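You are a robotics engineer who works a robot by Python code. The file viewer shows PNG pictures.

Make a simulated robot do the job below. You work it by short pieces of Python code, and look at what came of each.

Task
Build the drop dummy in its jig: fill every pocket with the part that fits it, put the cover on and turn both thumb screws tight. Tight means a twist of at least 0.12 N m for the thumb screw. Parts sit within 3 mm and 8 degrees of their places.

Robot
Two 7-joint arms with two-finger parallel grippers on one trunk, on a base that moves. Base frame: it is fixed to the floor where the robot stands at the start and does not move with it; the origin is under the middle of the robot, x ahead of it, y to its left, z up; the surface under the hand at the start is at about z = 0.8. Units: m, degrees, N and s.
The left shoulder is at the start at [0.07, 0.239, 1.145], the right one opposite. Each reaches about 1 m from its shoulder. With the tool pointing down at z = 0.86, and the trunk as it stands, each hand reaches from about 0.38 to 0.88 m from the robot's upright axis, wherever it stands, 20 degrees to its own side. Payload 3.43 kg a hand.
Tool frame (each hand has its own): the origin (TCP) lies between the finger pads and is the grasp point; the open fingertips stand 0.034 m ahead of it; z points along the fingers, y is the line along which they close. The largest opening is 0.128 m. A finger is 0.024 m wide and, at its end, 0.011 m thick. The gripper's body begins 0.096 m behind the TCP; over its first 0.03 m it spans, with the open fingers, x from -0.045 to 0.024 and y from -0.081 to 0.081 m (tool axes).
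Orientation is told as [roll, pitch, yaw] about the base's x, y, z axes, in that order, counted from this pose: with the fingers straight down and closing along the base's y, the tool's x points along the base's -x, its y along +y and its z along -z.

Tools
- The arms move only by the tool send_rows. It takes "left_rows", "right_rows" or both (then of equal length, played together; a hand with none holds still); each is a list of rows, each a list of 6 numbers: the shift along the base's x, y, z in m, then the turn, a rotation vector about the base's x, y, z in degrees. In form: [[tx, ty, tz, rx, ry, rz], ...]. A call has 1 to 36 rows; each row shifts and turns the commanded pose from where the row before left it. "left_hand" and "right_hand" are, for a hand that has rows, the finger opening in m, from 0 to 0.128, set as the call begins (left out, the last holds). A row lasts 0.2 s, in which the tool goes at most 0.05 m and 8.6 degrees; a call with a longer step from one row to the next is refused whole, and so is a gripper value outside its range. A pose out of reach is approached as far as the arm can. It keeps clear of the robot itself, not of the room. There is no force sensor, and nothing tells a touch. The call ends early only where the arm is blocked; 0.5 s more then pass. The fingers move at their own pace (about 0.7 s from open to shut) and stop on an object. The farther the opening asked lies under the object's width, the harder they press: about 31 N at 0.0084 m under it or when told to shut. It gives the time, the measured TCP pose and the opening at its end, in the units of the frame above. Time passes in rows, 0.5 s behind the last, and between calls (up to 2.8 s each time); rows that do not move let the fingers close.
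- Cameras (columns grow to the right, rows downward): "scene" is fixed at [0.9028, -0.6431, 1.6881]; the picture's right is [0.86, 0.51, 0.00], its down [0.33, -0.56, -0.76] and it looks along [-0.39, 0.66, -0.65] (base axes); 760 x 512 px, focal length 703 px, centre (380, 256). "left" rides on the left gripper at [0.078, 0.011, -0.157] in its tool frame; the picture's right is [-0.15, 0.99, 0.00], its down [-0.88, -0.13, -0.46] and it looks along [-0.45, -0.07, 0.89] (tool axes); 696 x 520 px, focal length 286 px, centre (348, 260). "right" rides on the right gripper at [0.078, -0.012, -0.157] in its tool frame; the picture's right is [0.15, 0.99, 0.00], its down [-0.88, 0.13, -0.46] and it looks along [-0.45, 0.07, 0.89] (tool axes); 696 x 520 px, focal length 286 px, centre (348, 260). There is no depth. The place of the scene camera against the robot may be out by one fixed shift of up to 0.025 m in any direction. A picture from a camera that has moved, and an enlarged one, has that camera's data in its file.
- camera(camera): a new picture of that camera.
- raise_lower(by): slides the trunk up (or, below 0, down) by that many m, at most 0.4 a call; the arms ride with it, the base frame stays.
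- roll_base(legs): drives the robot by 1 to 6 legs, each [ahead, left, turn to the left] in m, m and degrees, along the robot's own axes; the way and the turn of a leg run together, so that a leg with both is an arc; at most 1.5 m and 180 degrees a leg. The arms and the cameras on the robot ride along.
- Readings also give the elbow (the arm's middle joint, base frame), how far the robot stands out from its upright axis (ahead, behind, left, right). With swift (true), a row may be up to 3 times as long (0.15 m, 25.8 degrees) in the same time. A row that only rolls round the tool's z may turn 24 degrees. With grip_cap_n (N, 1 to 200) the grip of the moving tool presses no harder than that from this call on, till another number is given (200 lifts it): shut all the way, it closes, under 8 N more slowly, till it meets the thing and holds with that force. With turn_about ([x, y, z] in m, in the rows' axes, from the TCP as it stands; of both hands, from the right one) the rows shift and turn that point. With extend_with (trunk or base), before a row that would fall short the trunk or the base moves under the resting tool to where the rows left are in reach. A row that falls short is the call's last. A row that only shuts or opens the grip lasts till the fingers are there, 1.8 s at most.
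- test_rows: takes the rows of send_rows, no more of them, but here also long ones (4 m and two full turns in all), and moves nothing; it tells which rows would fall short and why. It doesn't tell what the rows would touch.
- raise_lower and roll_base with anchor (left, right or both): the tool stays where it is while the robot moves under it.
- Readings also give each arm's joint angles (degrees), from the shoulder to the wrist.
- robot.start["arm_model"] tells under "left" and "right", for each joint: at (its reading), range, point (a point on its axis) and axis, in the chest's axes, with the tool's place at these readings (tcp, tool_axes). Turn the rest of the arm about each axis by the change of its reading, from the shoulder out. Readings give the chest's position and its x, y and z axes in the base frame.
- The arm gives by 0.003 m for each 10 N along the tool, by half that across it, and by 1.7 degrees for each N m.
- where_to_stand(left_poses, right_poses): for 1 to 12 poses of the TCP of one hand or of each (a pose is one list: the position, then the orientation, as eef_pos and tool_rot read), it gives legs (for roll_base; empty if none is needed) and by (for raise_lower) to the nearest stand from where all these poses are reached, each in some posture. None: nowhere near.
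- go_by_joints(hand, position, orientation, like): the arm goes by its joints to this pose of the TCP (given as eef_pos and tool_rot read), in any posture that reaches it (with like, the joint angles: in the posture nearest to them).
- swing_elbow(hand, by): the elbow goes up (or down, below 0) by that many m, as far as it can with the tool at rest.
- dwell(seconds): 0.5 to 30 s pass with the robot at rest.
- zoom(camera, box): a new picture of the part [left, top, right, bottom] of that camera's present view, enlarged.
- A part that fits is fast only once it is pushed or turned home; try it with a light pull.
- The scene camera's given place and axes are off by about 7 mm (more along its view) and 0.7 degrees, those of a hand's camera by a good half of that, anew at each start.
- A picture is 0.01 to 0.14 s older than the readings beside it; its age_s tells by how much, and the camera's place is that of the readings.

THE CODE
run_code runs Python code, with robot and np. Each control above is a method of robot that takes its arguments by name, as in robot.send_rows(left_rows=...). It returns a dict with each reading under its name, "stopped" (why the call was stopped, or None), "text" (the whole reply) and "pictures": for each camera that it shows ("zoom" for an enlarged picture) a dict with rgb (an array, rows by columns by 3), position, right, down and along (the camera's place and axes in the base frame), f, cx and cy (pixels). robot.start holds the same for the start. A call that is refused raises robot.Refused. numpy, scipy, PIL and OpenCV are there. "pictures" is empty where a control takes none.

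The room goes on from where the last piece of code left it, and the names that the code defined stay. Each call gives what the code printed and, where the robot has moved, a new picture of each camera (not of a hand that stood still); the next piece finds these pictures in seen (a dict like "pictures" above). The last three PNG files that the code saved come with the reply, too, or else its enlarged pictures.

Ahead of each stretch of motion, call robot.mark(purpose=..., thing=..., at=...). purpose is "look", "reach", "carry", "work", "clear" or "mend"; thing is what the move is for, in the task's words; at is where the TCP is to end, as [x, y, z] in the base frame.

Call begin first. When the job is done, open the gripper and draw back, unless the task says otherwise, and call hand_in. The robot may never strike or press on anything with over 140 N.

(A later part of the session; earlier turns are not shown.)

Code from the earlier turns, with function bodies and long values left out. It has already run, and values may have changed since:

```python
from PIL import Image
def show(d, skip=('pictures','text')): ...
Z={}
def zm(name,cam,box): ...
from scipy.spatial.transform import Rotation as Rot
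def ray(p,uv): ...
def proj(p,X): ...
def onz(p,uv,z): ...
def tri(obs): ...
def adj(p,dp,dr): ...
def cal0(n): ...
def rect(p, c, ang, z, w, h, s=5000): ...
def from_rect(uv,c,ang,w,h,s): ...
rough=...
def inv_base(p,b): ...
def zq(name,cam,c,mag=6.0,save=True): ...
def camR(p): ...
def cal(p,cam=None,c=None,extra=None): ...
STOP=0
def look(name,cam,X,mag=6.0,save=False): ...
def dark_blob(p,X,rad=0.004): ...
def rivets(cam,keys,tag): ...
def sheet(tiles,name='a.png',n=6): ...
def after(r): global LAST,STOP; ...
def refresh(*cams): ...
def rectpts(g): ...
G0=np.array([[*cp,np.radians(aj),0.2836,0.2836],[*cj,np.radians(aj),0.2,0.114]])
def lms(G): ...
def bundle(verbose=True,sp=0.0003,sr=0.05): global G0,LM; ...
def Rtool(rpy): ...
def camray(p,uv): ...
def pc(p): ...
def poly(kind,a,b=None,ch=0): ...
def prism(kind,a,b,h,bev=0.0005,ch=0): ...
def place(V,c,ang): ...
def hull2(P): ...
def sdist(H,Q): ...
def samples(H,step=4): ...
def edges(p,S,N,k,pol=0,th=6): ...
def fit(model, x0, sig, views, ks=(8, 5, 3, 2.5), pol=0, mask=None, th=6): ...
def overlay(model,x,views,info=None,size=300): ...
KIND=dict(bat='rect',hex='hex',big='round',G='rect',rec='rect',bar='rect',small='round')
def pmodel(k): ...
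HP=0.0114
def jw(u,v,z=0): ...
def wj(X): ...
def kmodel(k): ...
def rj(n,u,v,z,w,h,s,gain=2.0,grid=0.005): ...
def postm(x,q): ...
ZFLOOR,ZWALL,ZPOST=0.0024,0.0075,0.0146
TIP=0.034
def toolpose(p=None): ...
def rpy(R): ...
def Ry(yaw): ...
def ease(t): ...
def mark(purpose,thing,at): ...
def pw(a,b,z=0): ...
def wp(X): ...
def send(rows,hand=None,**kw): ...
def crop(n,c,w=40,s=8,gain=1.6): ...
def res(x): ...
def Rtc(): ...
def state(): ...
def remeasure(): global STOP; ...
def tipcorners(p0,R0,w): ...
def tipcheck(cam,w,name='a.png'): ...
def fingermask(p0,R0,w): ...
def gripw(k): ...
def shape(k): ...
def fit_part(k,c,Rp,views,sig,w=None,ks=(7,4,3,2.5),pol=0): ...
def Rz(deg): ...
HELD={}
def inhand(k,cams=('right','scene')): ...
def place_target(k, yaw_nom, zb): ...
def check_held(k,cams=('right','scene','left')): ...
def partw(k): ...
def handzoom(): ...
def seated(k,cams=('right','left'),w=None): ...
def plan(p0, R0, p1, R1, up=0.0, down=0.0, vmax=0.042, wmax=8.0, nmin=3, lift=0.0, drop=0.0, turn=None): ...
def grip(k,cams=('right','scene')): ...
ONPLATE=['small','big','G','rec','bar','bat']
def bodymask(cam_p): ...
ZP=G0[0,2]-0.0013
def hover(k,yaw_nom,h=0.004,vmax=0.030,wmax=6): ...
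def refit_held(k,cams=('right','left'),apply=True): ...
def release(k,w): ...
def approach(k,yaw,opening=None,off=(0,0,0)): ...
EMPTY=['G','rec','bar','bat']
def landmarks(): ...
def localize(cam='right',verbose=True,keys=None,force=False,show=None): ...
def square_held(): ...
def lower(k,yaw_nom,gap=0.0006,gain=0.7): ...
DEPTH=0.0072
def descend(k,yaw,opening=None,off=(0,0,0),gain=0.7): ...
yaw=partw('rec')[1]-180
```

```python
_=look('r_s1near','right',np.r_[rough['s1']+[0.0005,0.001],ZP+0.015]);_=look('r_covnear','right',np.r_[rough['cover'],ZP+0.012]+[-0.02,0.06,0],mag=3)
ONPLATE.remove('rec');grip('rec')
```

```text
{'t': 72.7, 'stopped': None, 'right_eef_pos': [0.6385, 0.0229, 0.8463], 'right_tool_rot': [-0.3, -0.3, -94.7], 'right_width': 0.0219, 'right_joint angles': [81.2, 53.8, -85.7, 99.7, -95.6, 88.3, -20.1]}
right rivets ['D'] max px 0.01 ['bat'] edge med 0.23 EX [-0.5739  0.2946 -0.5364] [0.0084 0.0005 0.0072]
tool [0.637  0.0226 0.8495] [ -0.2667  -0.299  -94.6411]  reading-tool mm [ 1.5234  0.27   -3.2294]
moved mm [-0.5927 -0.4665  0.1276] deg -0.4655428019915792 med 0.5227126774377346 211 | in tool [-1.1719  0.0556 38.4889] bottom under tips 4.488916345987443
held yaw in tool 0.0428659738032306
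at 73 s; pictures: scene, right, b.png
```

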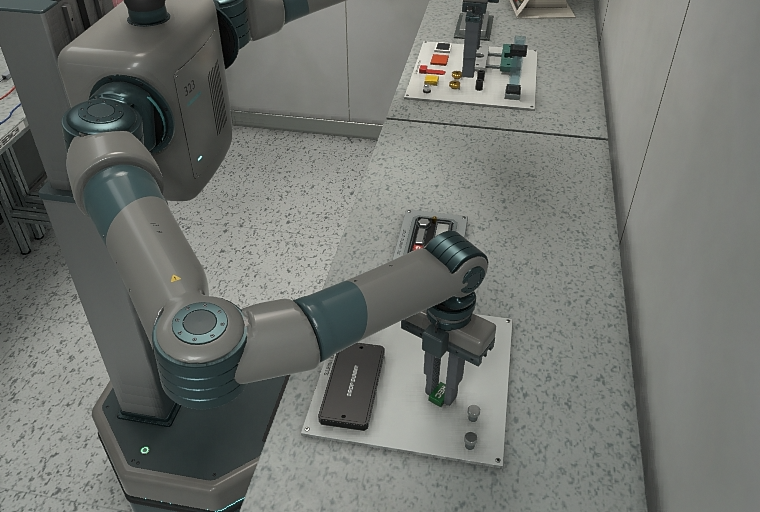

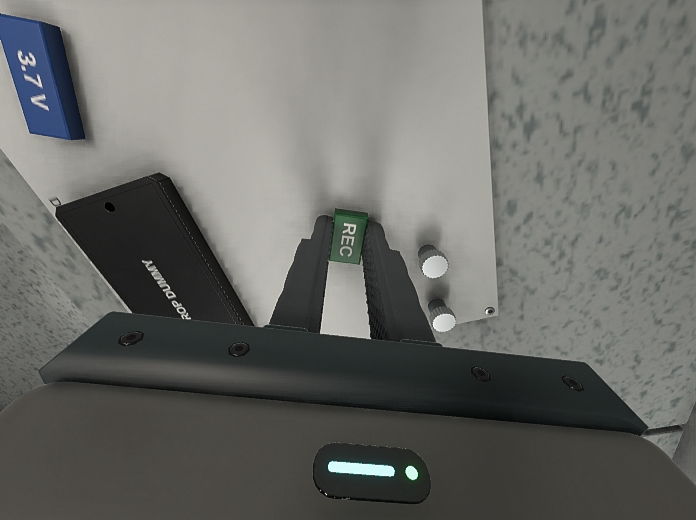

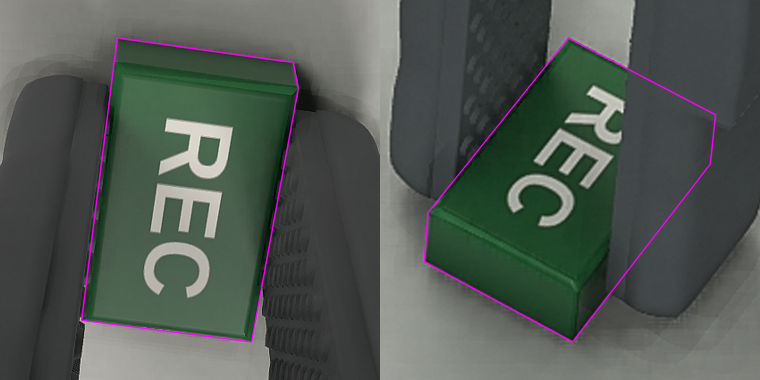

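```python
square_held()
hover('rec',-70.7)
localize('left',verbose=False)
t=refit_held('rec',('right','scene','left'))
sheet(check_held('rec'),'a.png',3)
```

```text
{'t': 77.2, 'stopped': None, 'right_eef_pos': [0.4772, 0.3387, 0.8615], 'right_tool_rot': [0.5, 0.3, -70.5], 'right_width': 0.0219, 'right_joint angles': [83.4, 16.6, -87.7, 101.2, -96.9, 91.2, -5.8]}
right rivets ['J1', 'J2', 'J3'] max px 0.16 []  EX [-0.8202  1.2095  0.8303] [0.0441 0.0074 0.0164]
tool [0.4757 0.3381 0.8643] [  0.4285   0.1931 -70.5194]  reading-tool mm [ 1.5306  0.5743 -2.7694]
err mm [0.1253 0.2273 0.0587] yaw 0.22897298852201686
held refit mm [ 0.0363  0.0354 -0.3061] deg -0.10134779805368713 med 0.37752160932226436 239
part in jig mm [-12.6604 -19.5183  11.8625] pocket [-13. -19.] ang 0.12762547801251228
at 77 s; pictures: scene, right, a.png
```

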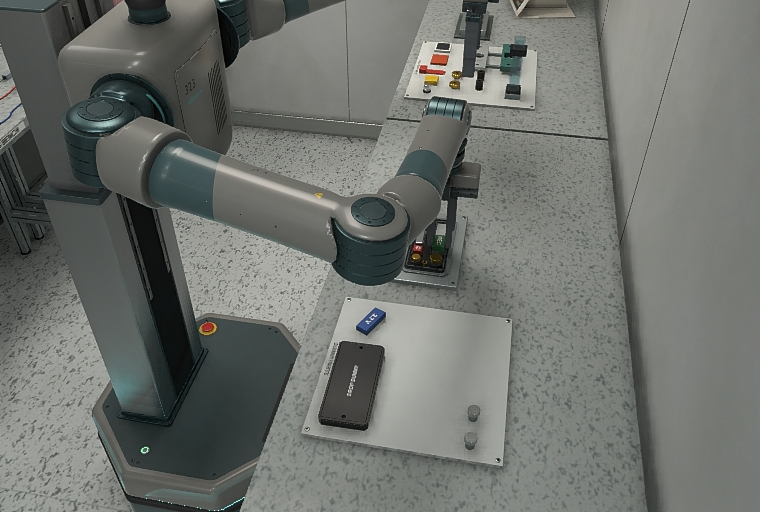

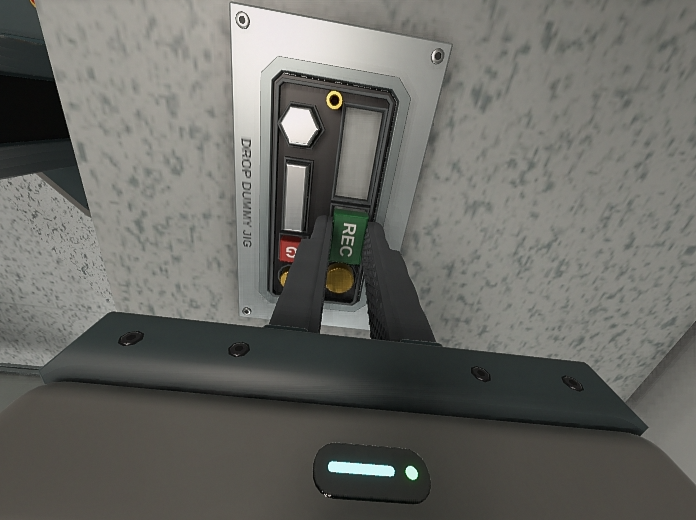

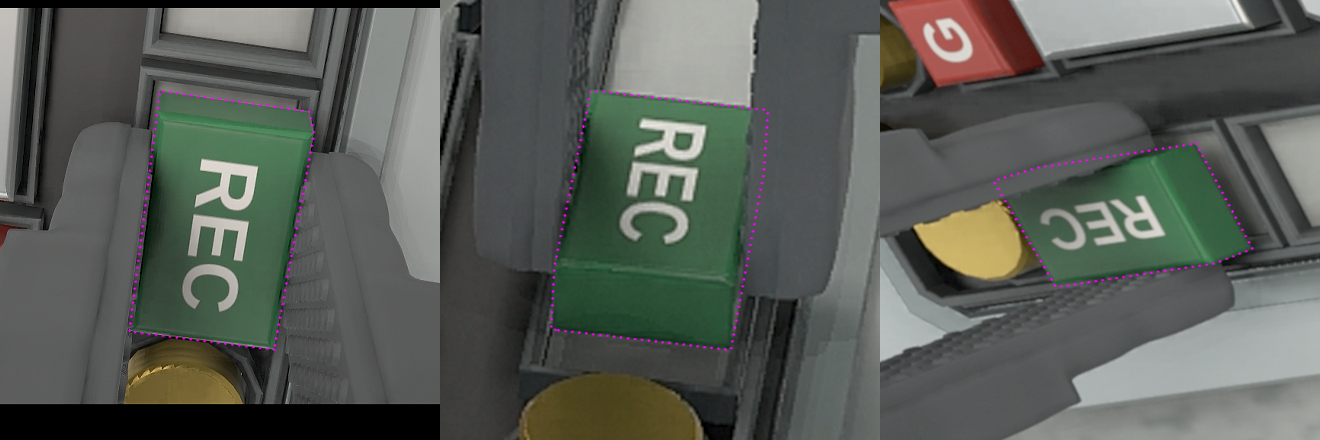

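```python
EMPTY.remove('rec')
lower('rec',-70.7)
localize('left',verbose=False)
sheet(check_held('rec'),'a.png',3)
```

```text
{'t': 78.6, 'stopped': None, 'right_eef_pos': [0.4767, 0.3382, 0.8538], 'right_tool_rot': [0.0, 0.1, -70.5], 'right_width': 0.0219, 'right_joint angles': [82.8, 16.5, -88.1, 100.6, -97.0, 91.0, -6.2]}
right rivets ['J1', 'J2', 'J3'] max px 0.09 []  EX [0.6426 0.545  0.172 ] [ 0.0136 -0.0025 -0.0678]
tool [0.4757 0.3373 0.857 ] [ -0.1253   0.0735 -70.5004]  reading-tool mm [ 1.0205  0.9169 -3.1591]
zb 0.003917200050756003 err mm [ 0.1588 -0.5685  0.6372] yaw 0.14662604910139976 tips over wall 1.2372366469635756
part in jig mm [-13.5404 -18.8816   4.553 ] pocket [-13. -19.] ang 0.14662610402308965
at 79 s; pictures: scene, right, a.png
```

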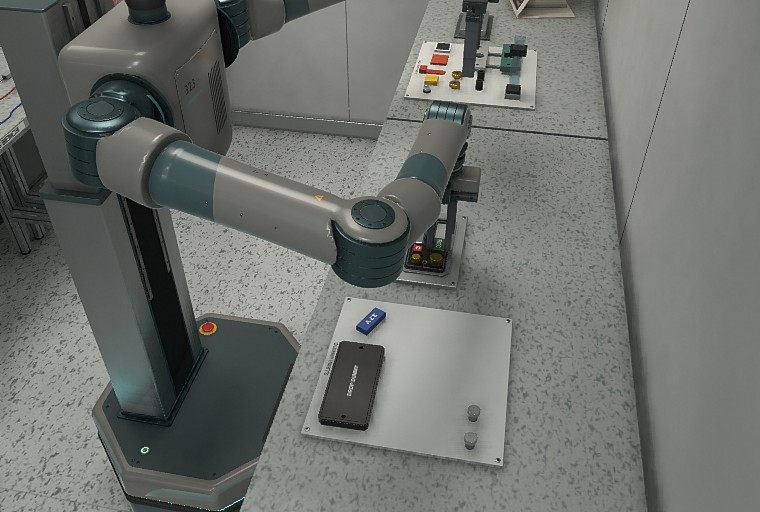

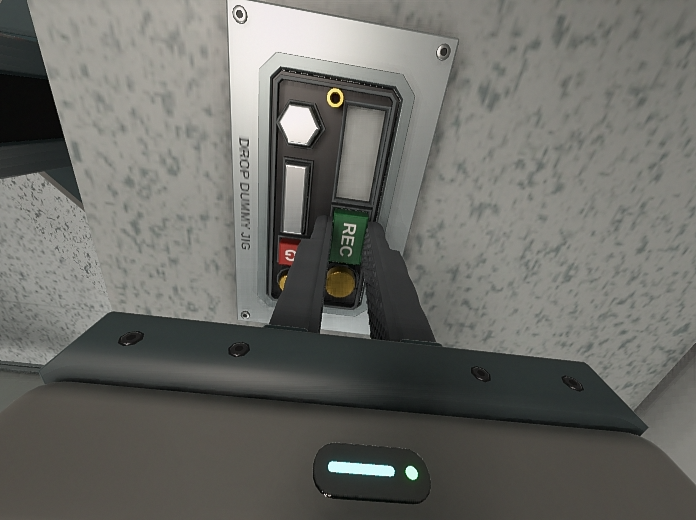

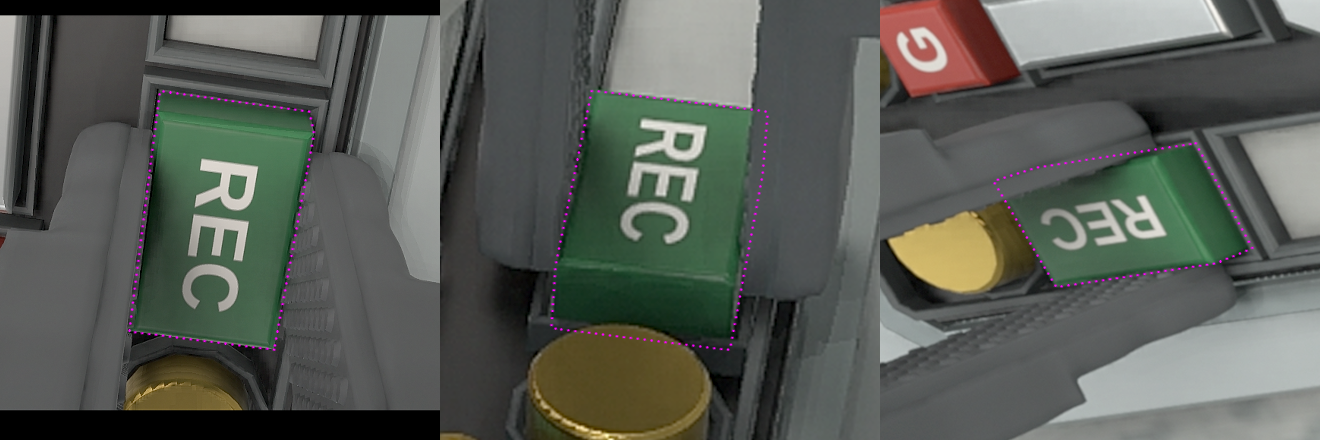

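```python
release('rec',0.030)
```

```text
{'t': 79.1, 'stopped': None, 'right_eef_pos': [0.4766, 0.3383, 0.8524], 'right_tool_rot': [-0.1, 0.0, -70.5], 'right_width': 0.0303, 'right_joint angles': [82.8, 16.4, -88.1, 100.5, -96.9, 91.0, -6.3]}
right rivets ['J1', 'J2', 'J3'] max px 0.29 []  EX [-0.5432 -0.6723 -0.0866] [ 0.0811  0.0173 -0.1056]
tool [0.4757 0.3378 0.8567] [ -0.2064  -0.0117 -70.5121]  reading-tool mm [ 0.947   0.5235 -4.3036]
at 79 s; pictures: scene, right, a.png
```

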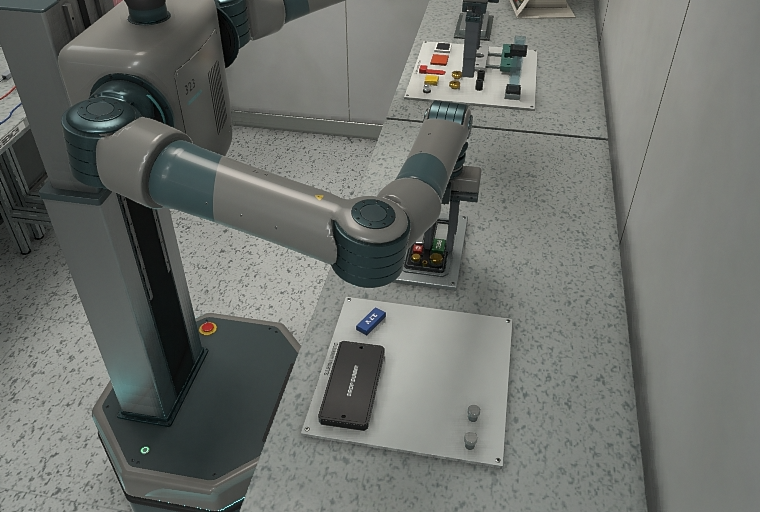

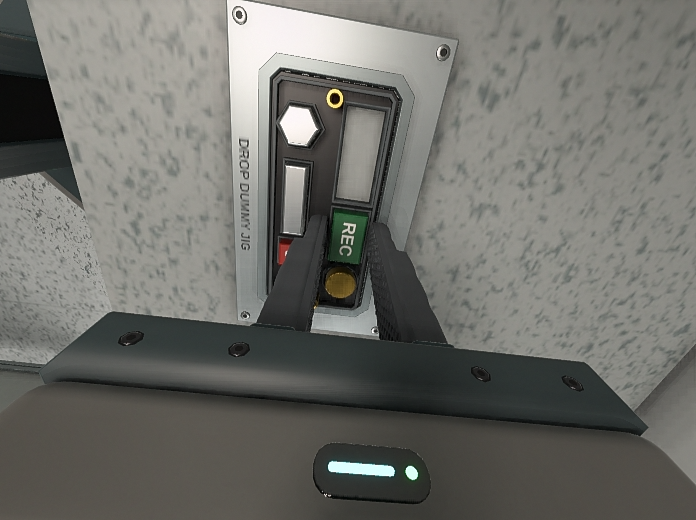

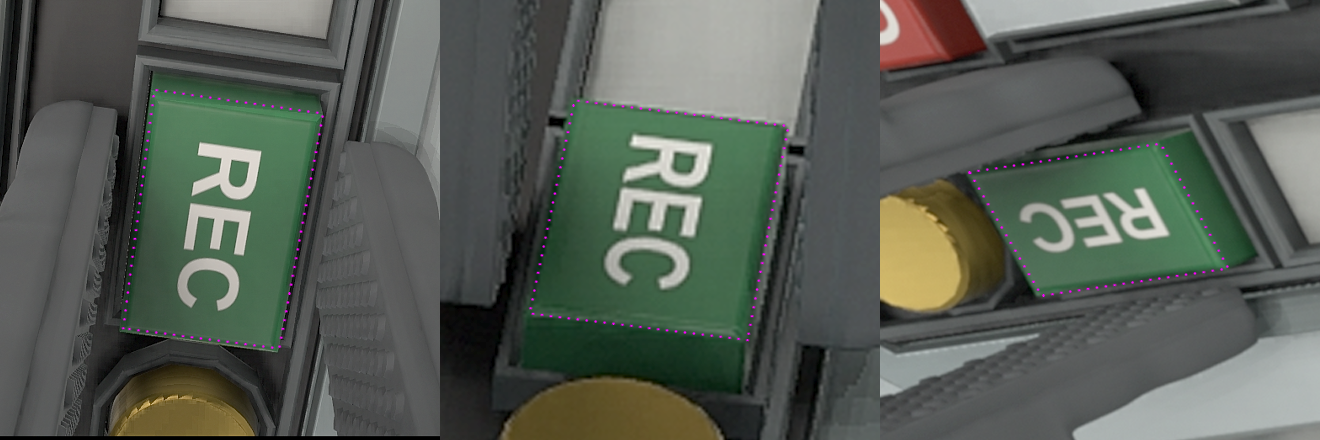

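```python
a=partw('bat')[1];yaw=a-180;off=-0.005*np.array([np.cos(np.radians(a)),np.sin(np.radians(a)),0])
if approach('bat',yaw,off=off) and descend('bat',yaw,off=off):
    ONPLATE.remove('bat');grip('bat',('right',))
```

```text
{'t': 81.6, 'stopped': None, 'right_eef_pos': [0.4626, 0.098, 0.8629], 'right_tool_rot': [0.3, 0.0, -96.1], 'right_width': 0.0303, 'right_joint angles': [80.9, 49.6, -85.8, 129.7, -96.8, 91.5, 15.3]}
right rivets ['A', 'D'] max px 0.06 []  EX [-0.1072 -0.753   0.2506] [-0.0085 -0.0103 -0.0424]
tool [0.461  0.0976 0.8664] [  0.137    0.0841 -96.0789]  reading-tool mm [ 1.5584  0.3987 -3.4736]
err mm [-0.3585 -0.9658  0.0539] yaw -0.16991447142378036
part seen off by mm [ 0.0608 -0.2877] deg 0.07018227507480393 0.16032198298934475
{'t': 82.7, 'stopped': None, 'right_eef_pos': [0.4621, 0.0991, 0.8459], 'right_tool_rot': [0.3, -0.1, -96.1], 'right_width': 0.0303, 'right_joint angles': [79.1, 49.3, -87.6, 129.1, -99.7, 89.8, 15.0]}
right rivets ['A'] max px 1.44 ['bat'] edge med 0.47 EX [-1.6739 -0.6616  0.7752] [-0.0074 -0.0029 -0.0098]
tool [0.4605 0.0985 0.8493] [  0.1129   0.0292 -96.0356]  reading-tool mm [ 1.6468  0.6427 -3.3673]
err mm [-0.9468 -0.1098  0.1477] yaw -0.12654982533408088 depth 7.052348831866978
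{'t': 83.6, 'stopped': None, 'right_eef_pos': [0.462, 0.0991, 0.8459], 'right_tool_rot': [0.2, -0.1, -96.1], 'right_width': 0.0221, 'right_joint angles': [79.1, 49.3, -87.6, 129.0, -99.5, 89.9, 15.0]}
right rivets ['A'] max px 0.01 []  EX [ 0.0239 -0.9587  0.1808] [-0.0035  0.0001  0.0011]
tool [0.461  0.0984 0.8495] [  0.0556  -0.0011 -96.0724]  reading-tool mm [ 0.9596  0.7054 -3.6025]
moved mm [-0.2558  0.0101  0.3033] deg 0.06070571294969614 med 0.20132877193403687 165 | in tool [ 5.1932  0.0326 38.2795] bottom under tips 4.279538276981347
held yaw in tool -0.22402247606893325
at 84 s; pictures: scene, right, b.png
```

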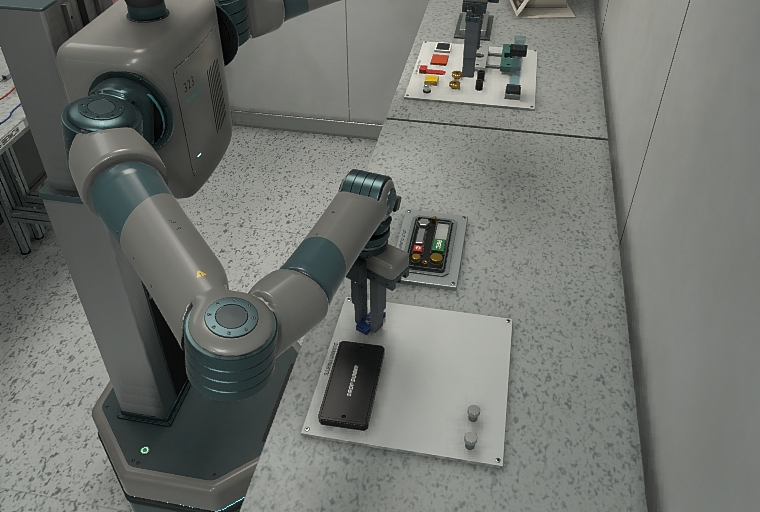

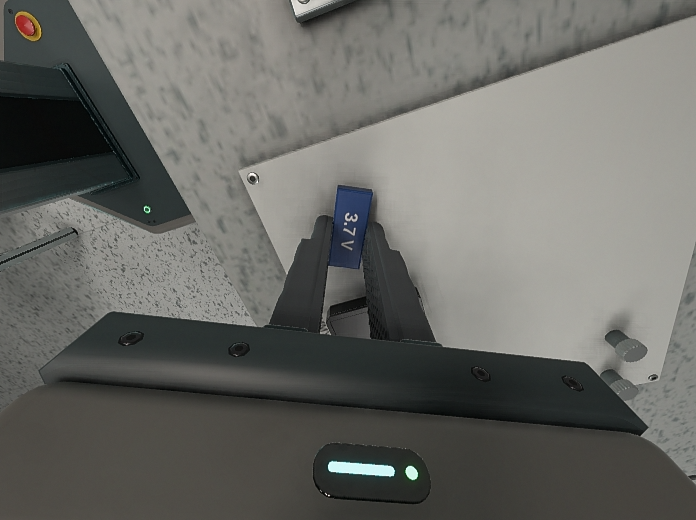

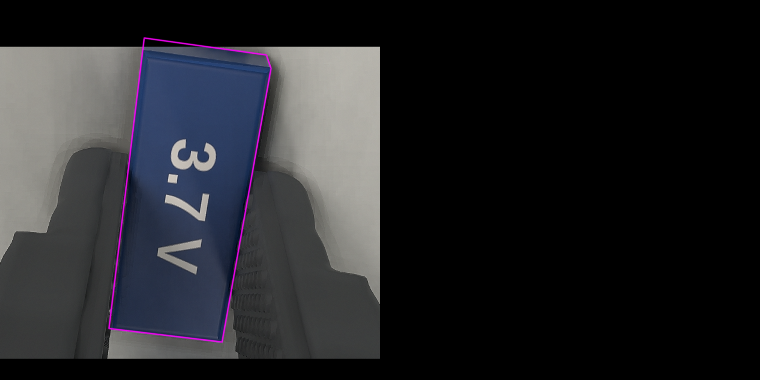

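```python
square_held()
hover('bat',-70.7)
localize('left',verbose=False)
def refit_held(k,cams=('right','left'),apply=True):
    p0,R0=toolpose();c=p0+R0@HELD['t'];Rp=R0@HELD['R']
    V=[look(f'{cam[0]}{STOP}_held',cam,c+[0,0,.004],mag=5 if cam=='right' else 6) for cam in cams]
    c2,R2,x,info,t=fit_part(k,c,Rp,V,[.0006,.0006,.0006,1e-4,1e-4,.006 if KIND[k]!='round' else 1e-4],w=LAST['right_width'],ks=(5,3.5,2.5),pol=0)
    print('held refit mm',R0.T@x[:3]*1000,'deg',np.degrees(x[5]),'med',info['med'],info['n'])
    if apply: HELD.update(t=R0.T@(c2-p0),R=R0.T@R2)
    return t
t=refit_held('bat',('right','scene','left'));sheet(t,'b.png',3)
sheet(check_held('bat'),'a.png',3)
```

```text
{'t': 86.9, 'stopped': None, 'right_eef_pos': [0.4628, 0.3843, 0.8597], 'right_tool_rot': [0.0, -0.1, -70.5], 'right_width': 0.0221, 'right_joint angles': [82.3, 10.1, -87.9, 95.5, -97.7, 91.4, -5.0]}
right rivets ['J1', 'J3'] max px 0.33 []  EX [ 0.4093 -0.4807  0.2083] [-0.0005 -0.0057 -0.3083]
tool [0.46   0.3831 0.8627] [ -0.1127  -0.178  -70.6892]  reading-tool mm [ 2.8186  1.1779 -3.0374]
err mm [-0.1863  1.1968 -1.264 ] yaw 0.05915164432384756
held refit mm [ 0.2626 -0.0221 -0.9008] deg 0.12216414250793389 med 0.18829548424551135 375
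part in jig mm [ 41.3376 -19.1176  11.1201] pocket [ 40. -19.] ang 0.1813169081314774
at 87 s; pictures: scene, right, b.png, a.png
```

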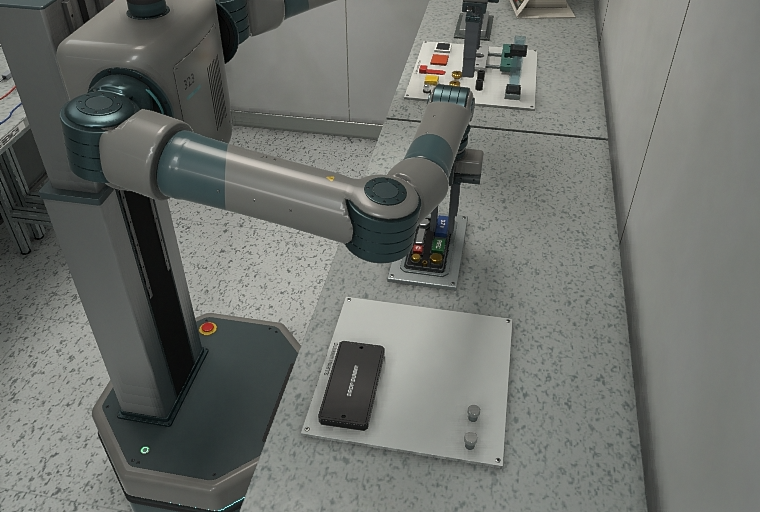

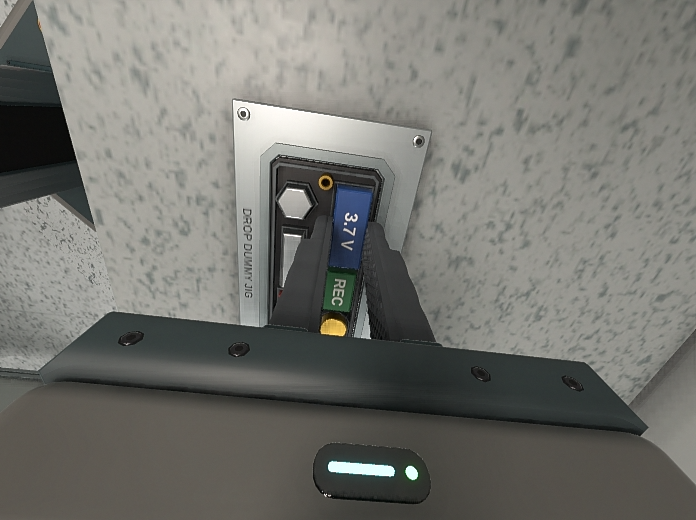

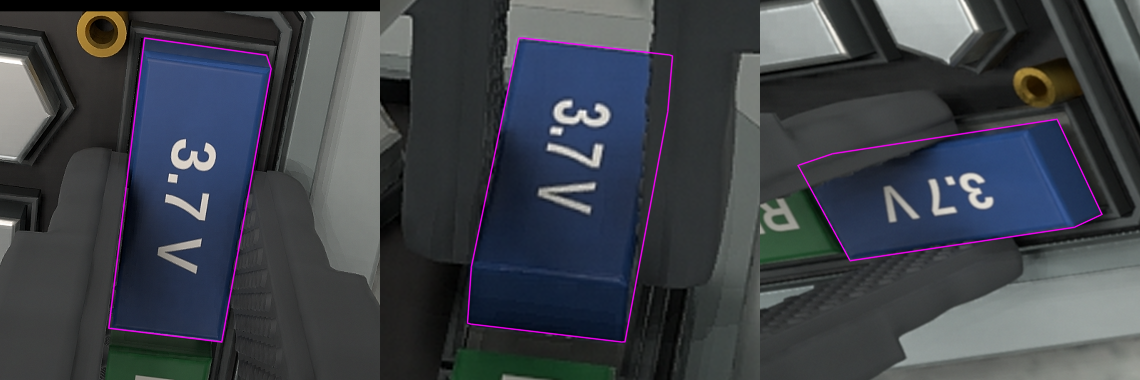

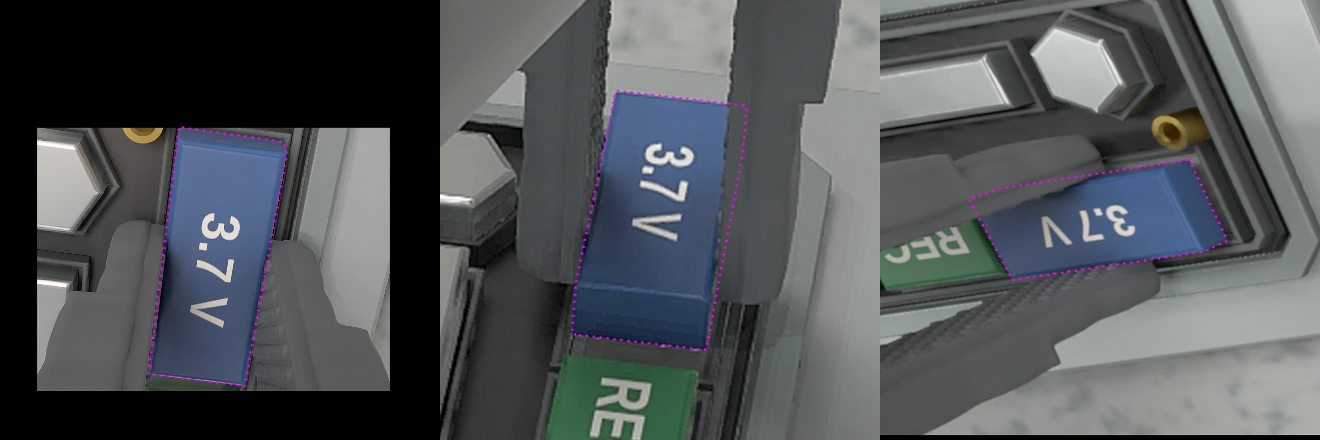

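```python
EMPTY.remove('bat')
lower('bat',-70.7,gap=0.0004,gain=0.8)
localize('left',verbose=False)
sheet(check_held('bat'),'a.png',3)
```

```text
{'t': 88.1, 'stopped': None, 'right_eef_pos': [0.4625, 0.3825, 0.8543], 'right_tool_rot': [0.0, -0.2, -70.4], 'right_width': 0.0221, 'right_joint angles': [82.0, 10.3, -88.2, 95.4, -98.1, 91.2, -5.3]}
right rivets ['J1', 'J3'] max px 0.07 []  EX [ 0.7738 -0.3699  0.7205] [-0.0012 -0.0037 -0.0219]
tool [0.4609 0.3815 0.8582] [ -0.1498  -0.1938 -70.3934]  reading-tool mm [ 1.5854  0.9555 -3.864 ]
zb 0.004521233948251021 err mm [ 0.6504 -0.1364  2.0422] yaw 0.4771607400681006 tips over wall 2.4421914326034426
part in jig mm [ 39.5294 -19.4267   6.5454] pocket [ 40. -19.] ang 0.4771639725487119
at 88 s; pictures: scene, right, a.png
```

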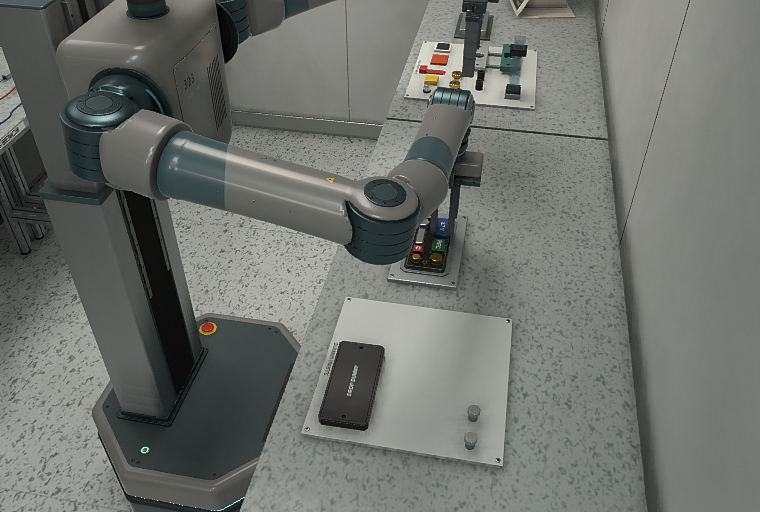

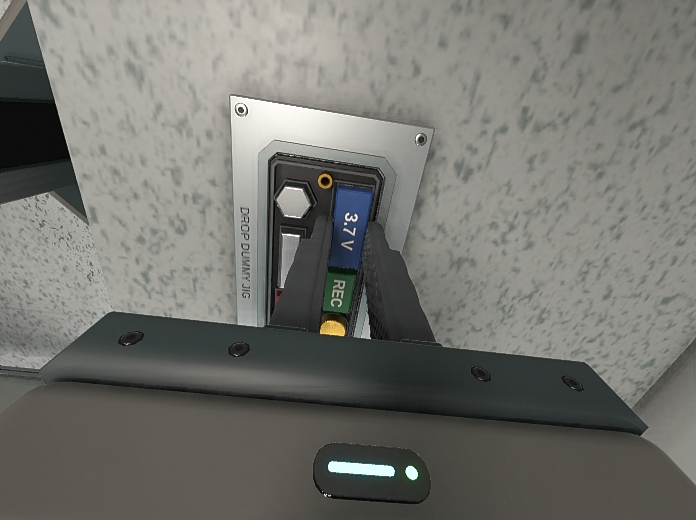

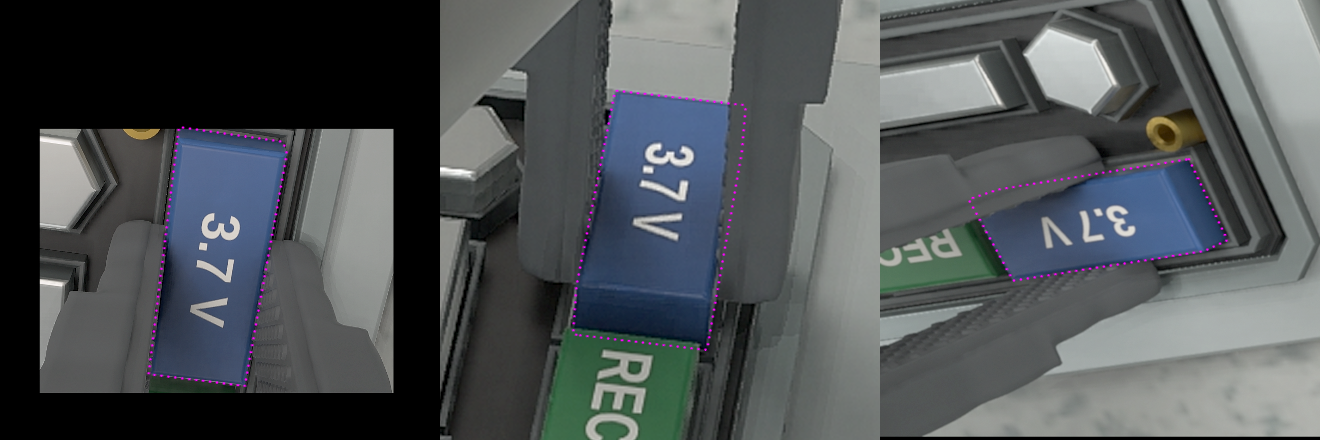

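```python
p0,R0=toolpose();p1,R1=place_target('bat',-70.7,0.0047);d=p1-p0
send([[float(0.7*d[0]),float(0.7*d[1]),-0.0004,0,0,-0.4],[0,0,float(d[2]+0.0004),0,0,0]]);localize();p,R=state();print('err',(p-p1)*1000)
localize('left',verbose=False)
sheet(check_held('bat'),'a.png',3)
```

```text
{'t': 88.6, 'stopped': None, 'right_eef_pos': [0.4614, 0.383, 0.8539], 'right_tool_rot': [-0.2, 0.1, -71.0], 'right_width': 0.0221, 'right_joint angles': [81.8, 10.4, -88.1, 95.4, -98.1, 91.0, -5.0]}
right rivets ['J1', 'J3'] max px 0.22 []  EX [-0.5618 -0.3249  0.3344] [-0.0022  0.0047  0.0991]
tool [0.4605 0.3815 0.8564] [ -0.2933   0.0553 -70.767 ]  reading-tool mm [ 0.8601  1.5479 -2.5144]
err [ 0.2757 -0.2288  0.1138]
part in jig mm [ 39.7292 -18.9836   4.8197] pocket [ 40. -19.] ang 0.10357060694729878
at 89 s; pictures: scene, a.png
```

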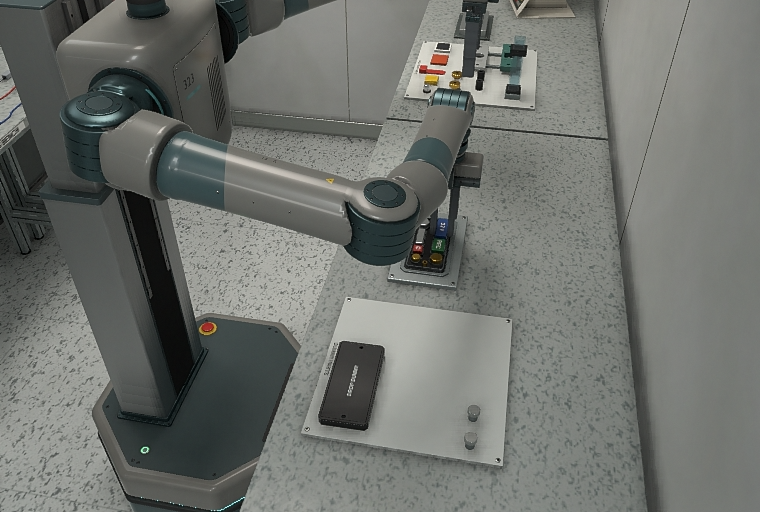

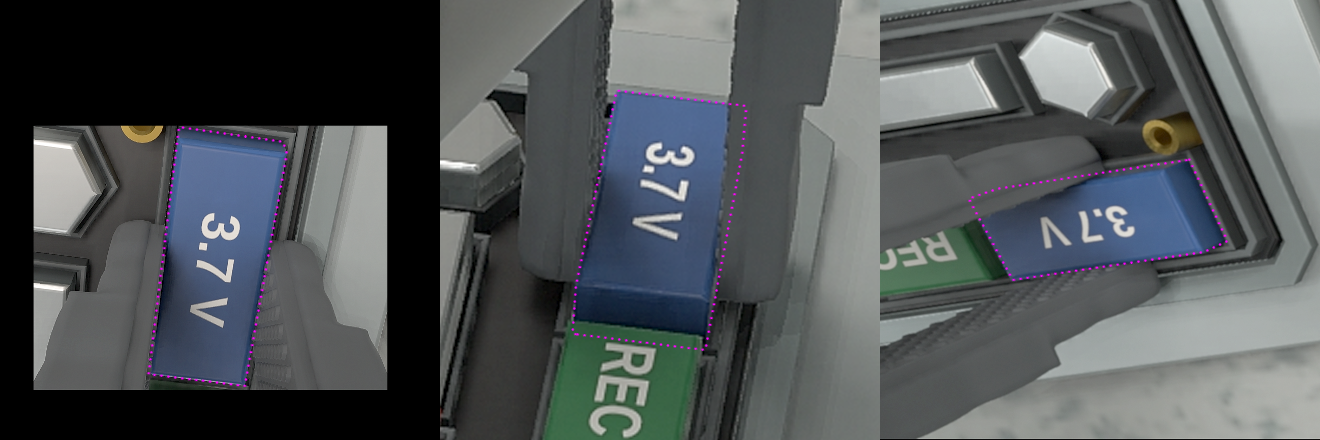

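```python
release('bat',0.028)
_=look('r_full','right',jw(0.02,0,.01),mag=2.4,save=True)
```

```text
{'t': 89.2, 'stopped': None, 'right_eef_pos': [0.4612, 0.3834, 0.8538], 'right_tool_rot': [-0.1, 0.0, -71.0], 'right_width': 0.0281, 'right_joint angles': [81.7, 10.3, -88.2, 95.2, -98.1, 91.0, -5.0]}
right rivets ['J1', 'J3'] max px 0.07 []  EX [ 0.3259 -0.3312 -0.3632] [-0.0009 -0.0022 -0.023 ]
tool [0.4604 0.382  0.8565] [ -0.2774  -0.0678 -70.9085]  reading-tool mm [ 0.7917  1.4349 -2.6859]
at 89 s; pictures: scene, right, a.png, r_full.png
```

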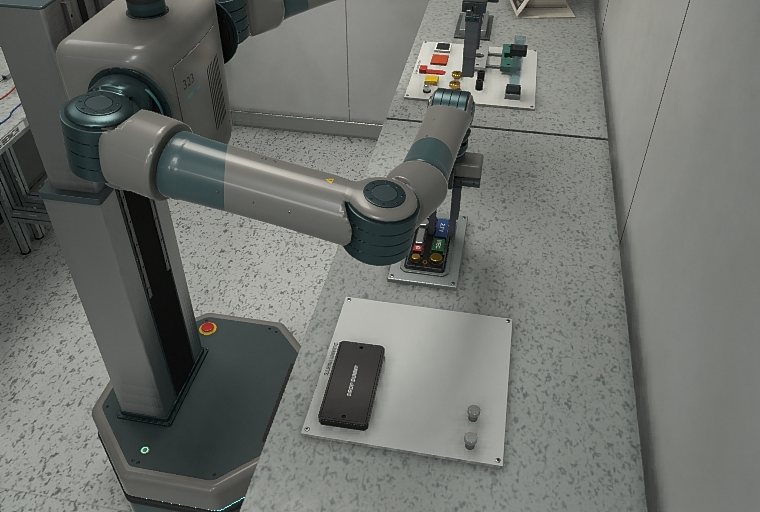

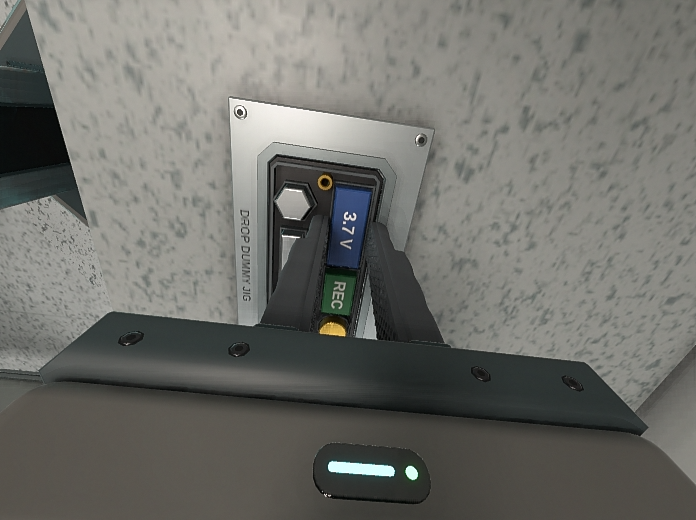

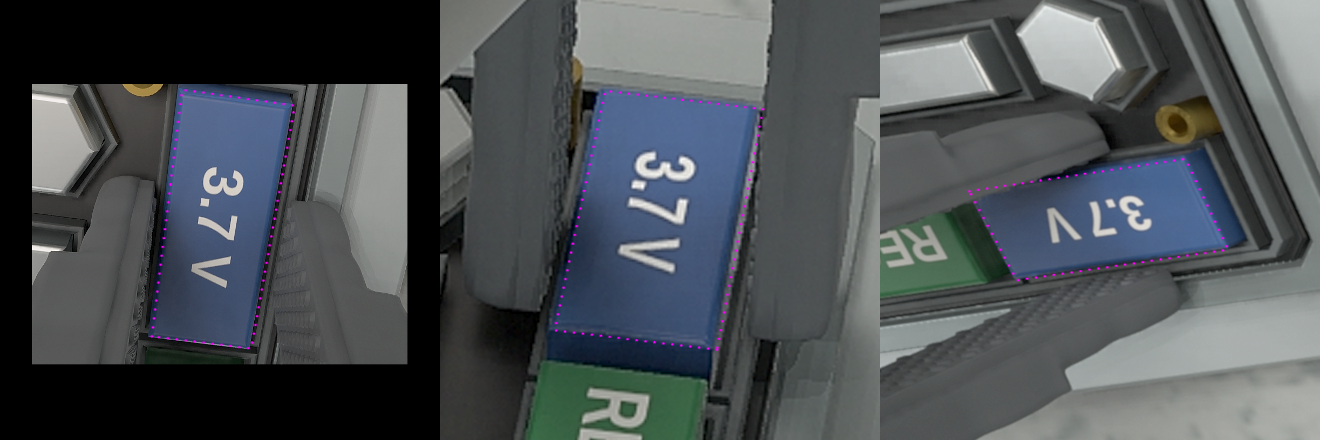

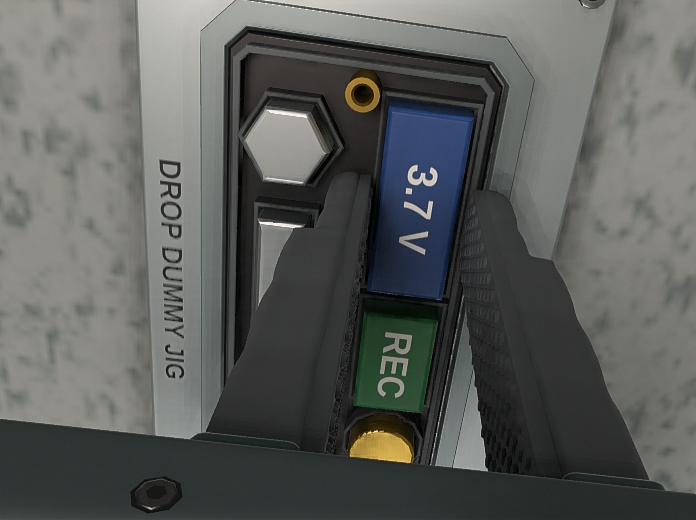

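```python
def covm(x,q): return [[hull2(proj(q,place(prism('rect',x[4],x[5],x[6],bev=0.0003,ch=x[7]),x[:3],x[3])))]]
V=[Z[n] for n in('s_covA6','s_covB6','r_cover','r1_cover')]
x0=[*(rough['cover']+[0.001,0.001]),ZP,G0[0,3]+np.radians(1),.160,.076,.014,.005]
x,info=fit(covm,x0,[.003,.003,.00002,.05,.003,.003,.003,.002],V,ks=(14,10,6,4,3,2.5),pol=1,th=12)
COV=x.copy();print(x[:3],np.degrees(x[3]),x[4:]*1000,info['med']);sheet(overlay(covm,x,V,size=600),'a.png',2)
def cw(a,b,z): return place(np.array([a,b,z]),COV[:3],COV[3])
def holem(x,q):
    t=np.linspace(0,2*np.pi,30,endpoint=False)
    return [[hull2(proj(q,cw(x[0],x[1],x[2])+x[3]*np.c_[np.cos(t),np.sin(t),0*t]))]]
tiles=[]
for a,Vh in((-.07,['s_covA6','r_cover','r1_cover']),(.07,['s_covB6','r_cover','r1_cover'])):
    Vh=[Z[n] for n in Vh];x,info=fit(holem,[a,0,COV[6],.0033],[.002]*4,Vh,ks=(6,4,3,2),pol=1,th=4);print(x*1000,info['med']);tiles+=overlay(holem,x,Vh,size=200)
sheet(tiles,'b.png',6)
Image.fromarray(np.vstack([rj(n,u,0,0.004,.06,.03,10000,gain=2.2) for n,u in(('s_jig6',-.07),('r1_jigA',-.07),('r_jigN',-.07))])).save('c.png')
```

```text
[ 0.5076 -0.0297  0.8106] 110.29115414594091 [160.0542  76.0199  15.1537   5.0418] 0.0767498522363681
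[-70.0691   0.0633  14.851    3.3354] 0.19586187818353018
[70.039   0.0669 14.8446  3.2834] 0.1751658367786617
at 89 s; pictures: a.png, b.png, c.png
```

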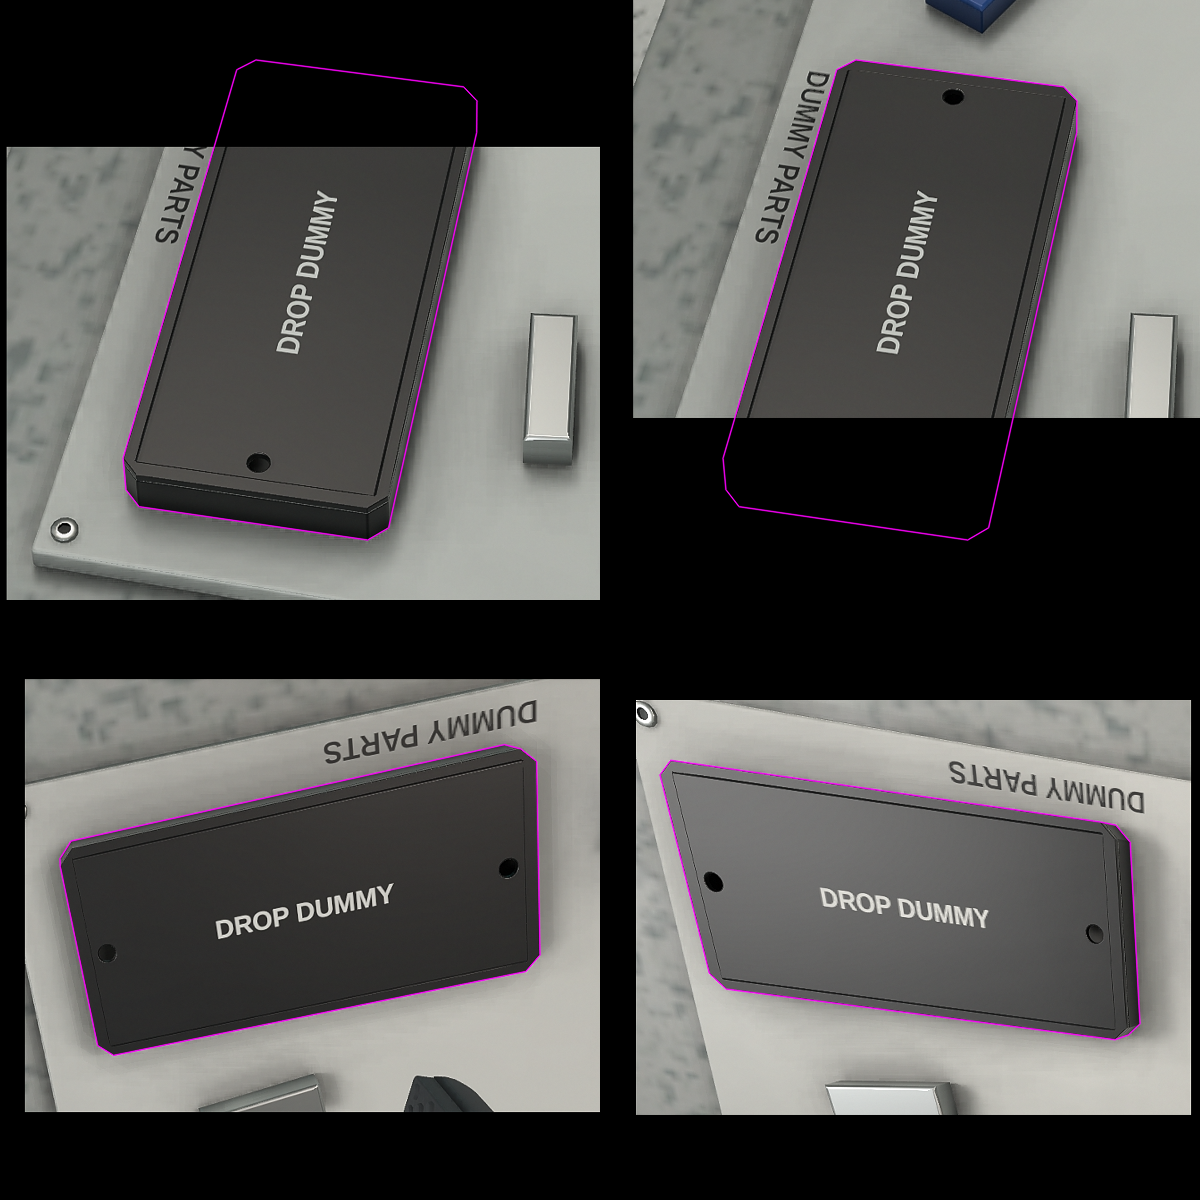

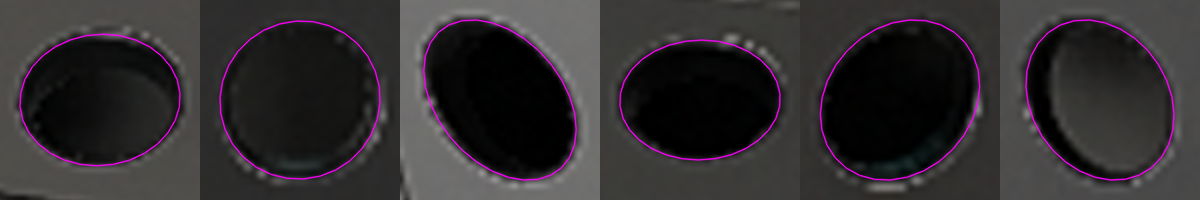

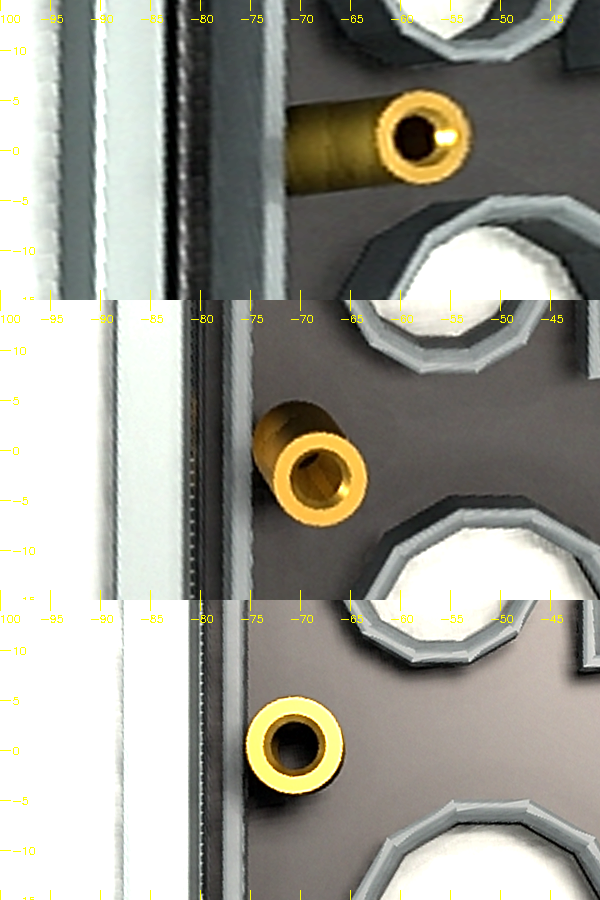

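```python
def headm(x,q): return [[hull2(proj(q,place(prism('round',x[3],None,x[4],bev=0.0002),x[:3],0)))]]
def topm(x,q):
    t=np.linspace(0,2*np.pi,40,endpoint=False)
    return [[hull2(proj(q,np.array(x[:3])+x[3]/2*np.c_[np.cos(t),np.sin(t),0*t]))]]
SCR={};tiles=[]
for k,obs in (('s1',[('s_rec6',(552.5,168.5)),('r_screws',(349,402))]),('s2',[('s_rec6',(535,334)),('r_screws',(213,424)),('r1_s2',(337,272))])):
    X,rs=tri([(pc(Z[n]),uv) for n,uv in obs]);print(k,X,X[2]-ZP,rs)
    V=[Z[n] for n in(['s_rec6','r_screws','r_s1near'] if k=='s1' else ['s_rec6','r_screws','r1_s2'])]
    x,info=fit(headm,[X[0],X[1],X[2]-.009,.019,.009],[.001]*5,V,ks=(5,4,3),pol=0,th=8);SCR[k]=x;print(x[:3],'bottom',(x[2]-ZP)*1000,'dia,h',x[3:]*1000,info['med']);tiles+=overlay(headm,x,V,size=350)
sheet(tiles,'a.png',3)
```

```text
s1 [0.6969 0.0091 0.8324] 0.021491133882047708 [0.0004 0.0004]
[0.6972 0.0095 0.8246] bottom 13.696118578772731 dia,h [18.882   6.9548] 0.4649589039900337
s2 [ 0.7135 -0.0381  0.8326] 0.02164001581969721 [0.0003 0.0004 0.0003]
[ 0.7137 -0.0377  0.8245] bottom 13.569505537205039 dia,h [18.8635  7.3818] 0.3185218656193993
at 89 s; pictures: a.png
```

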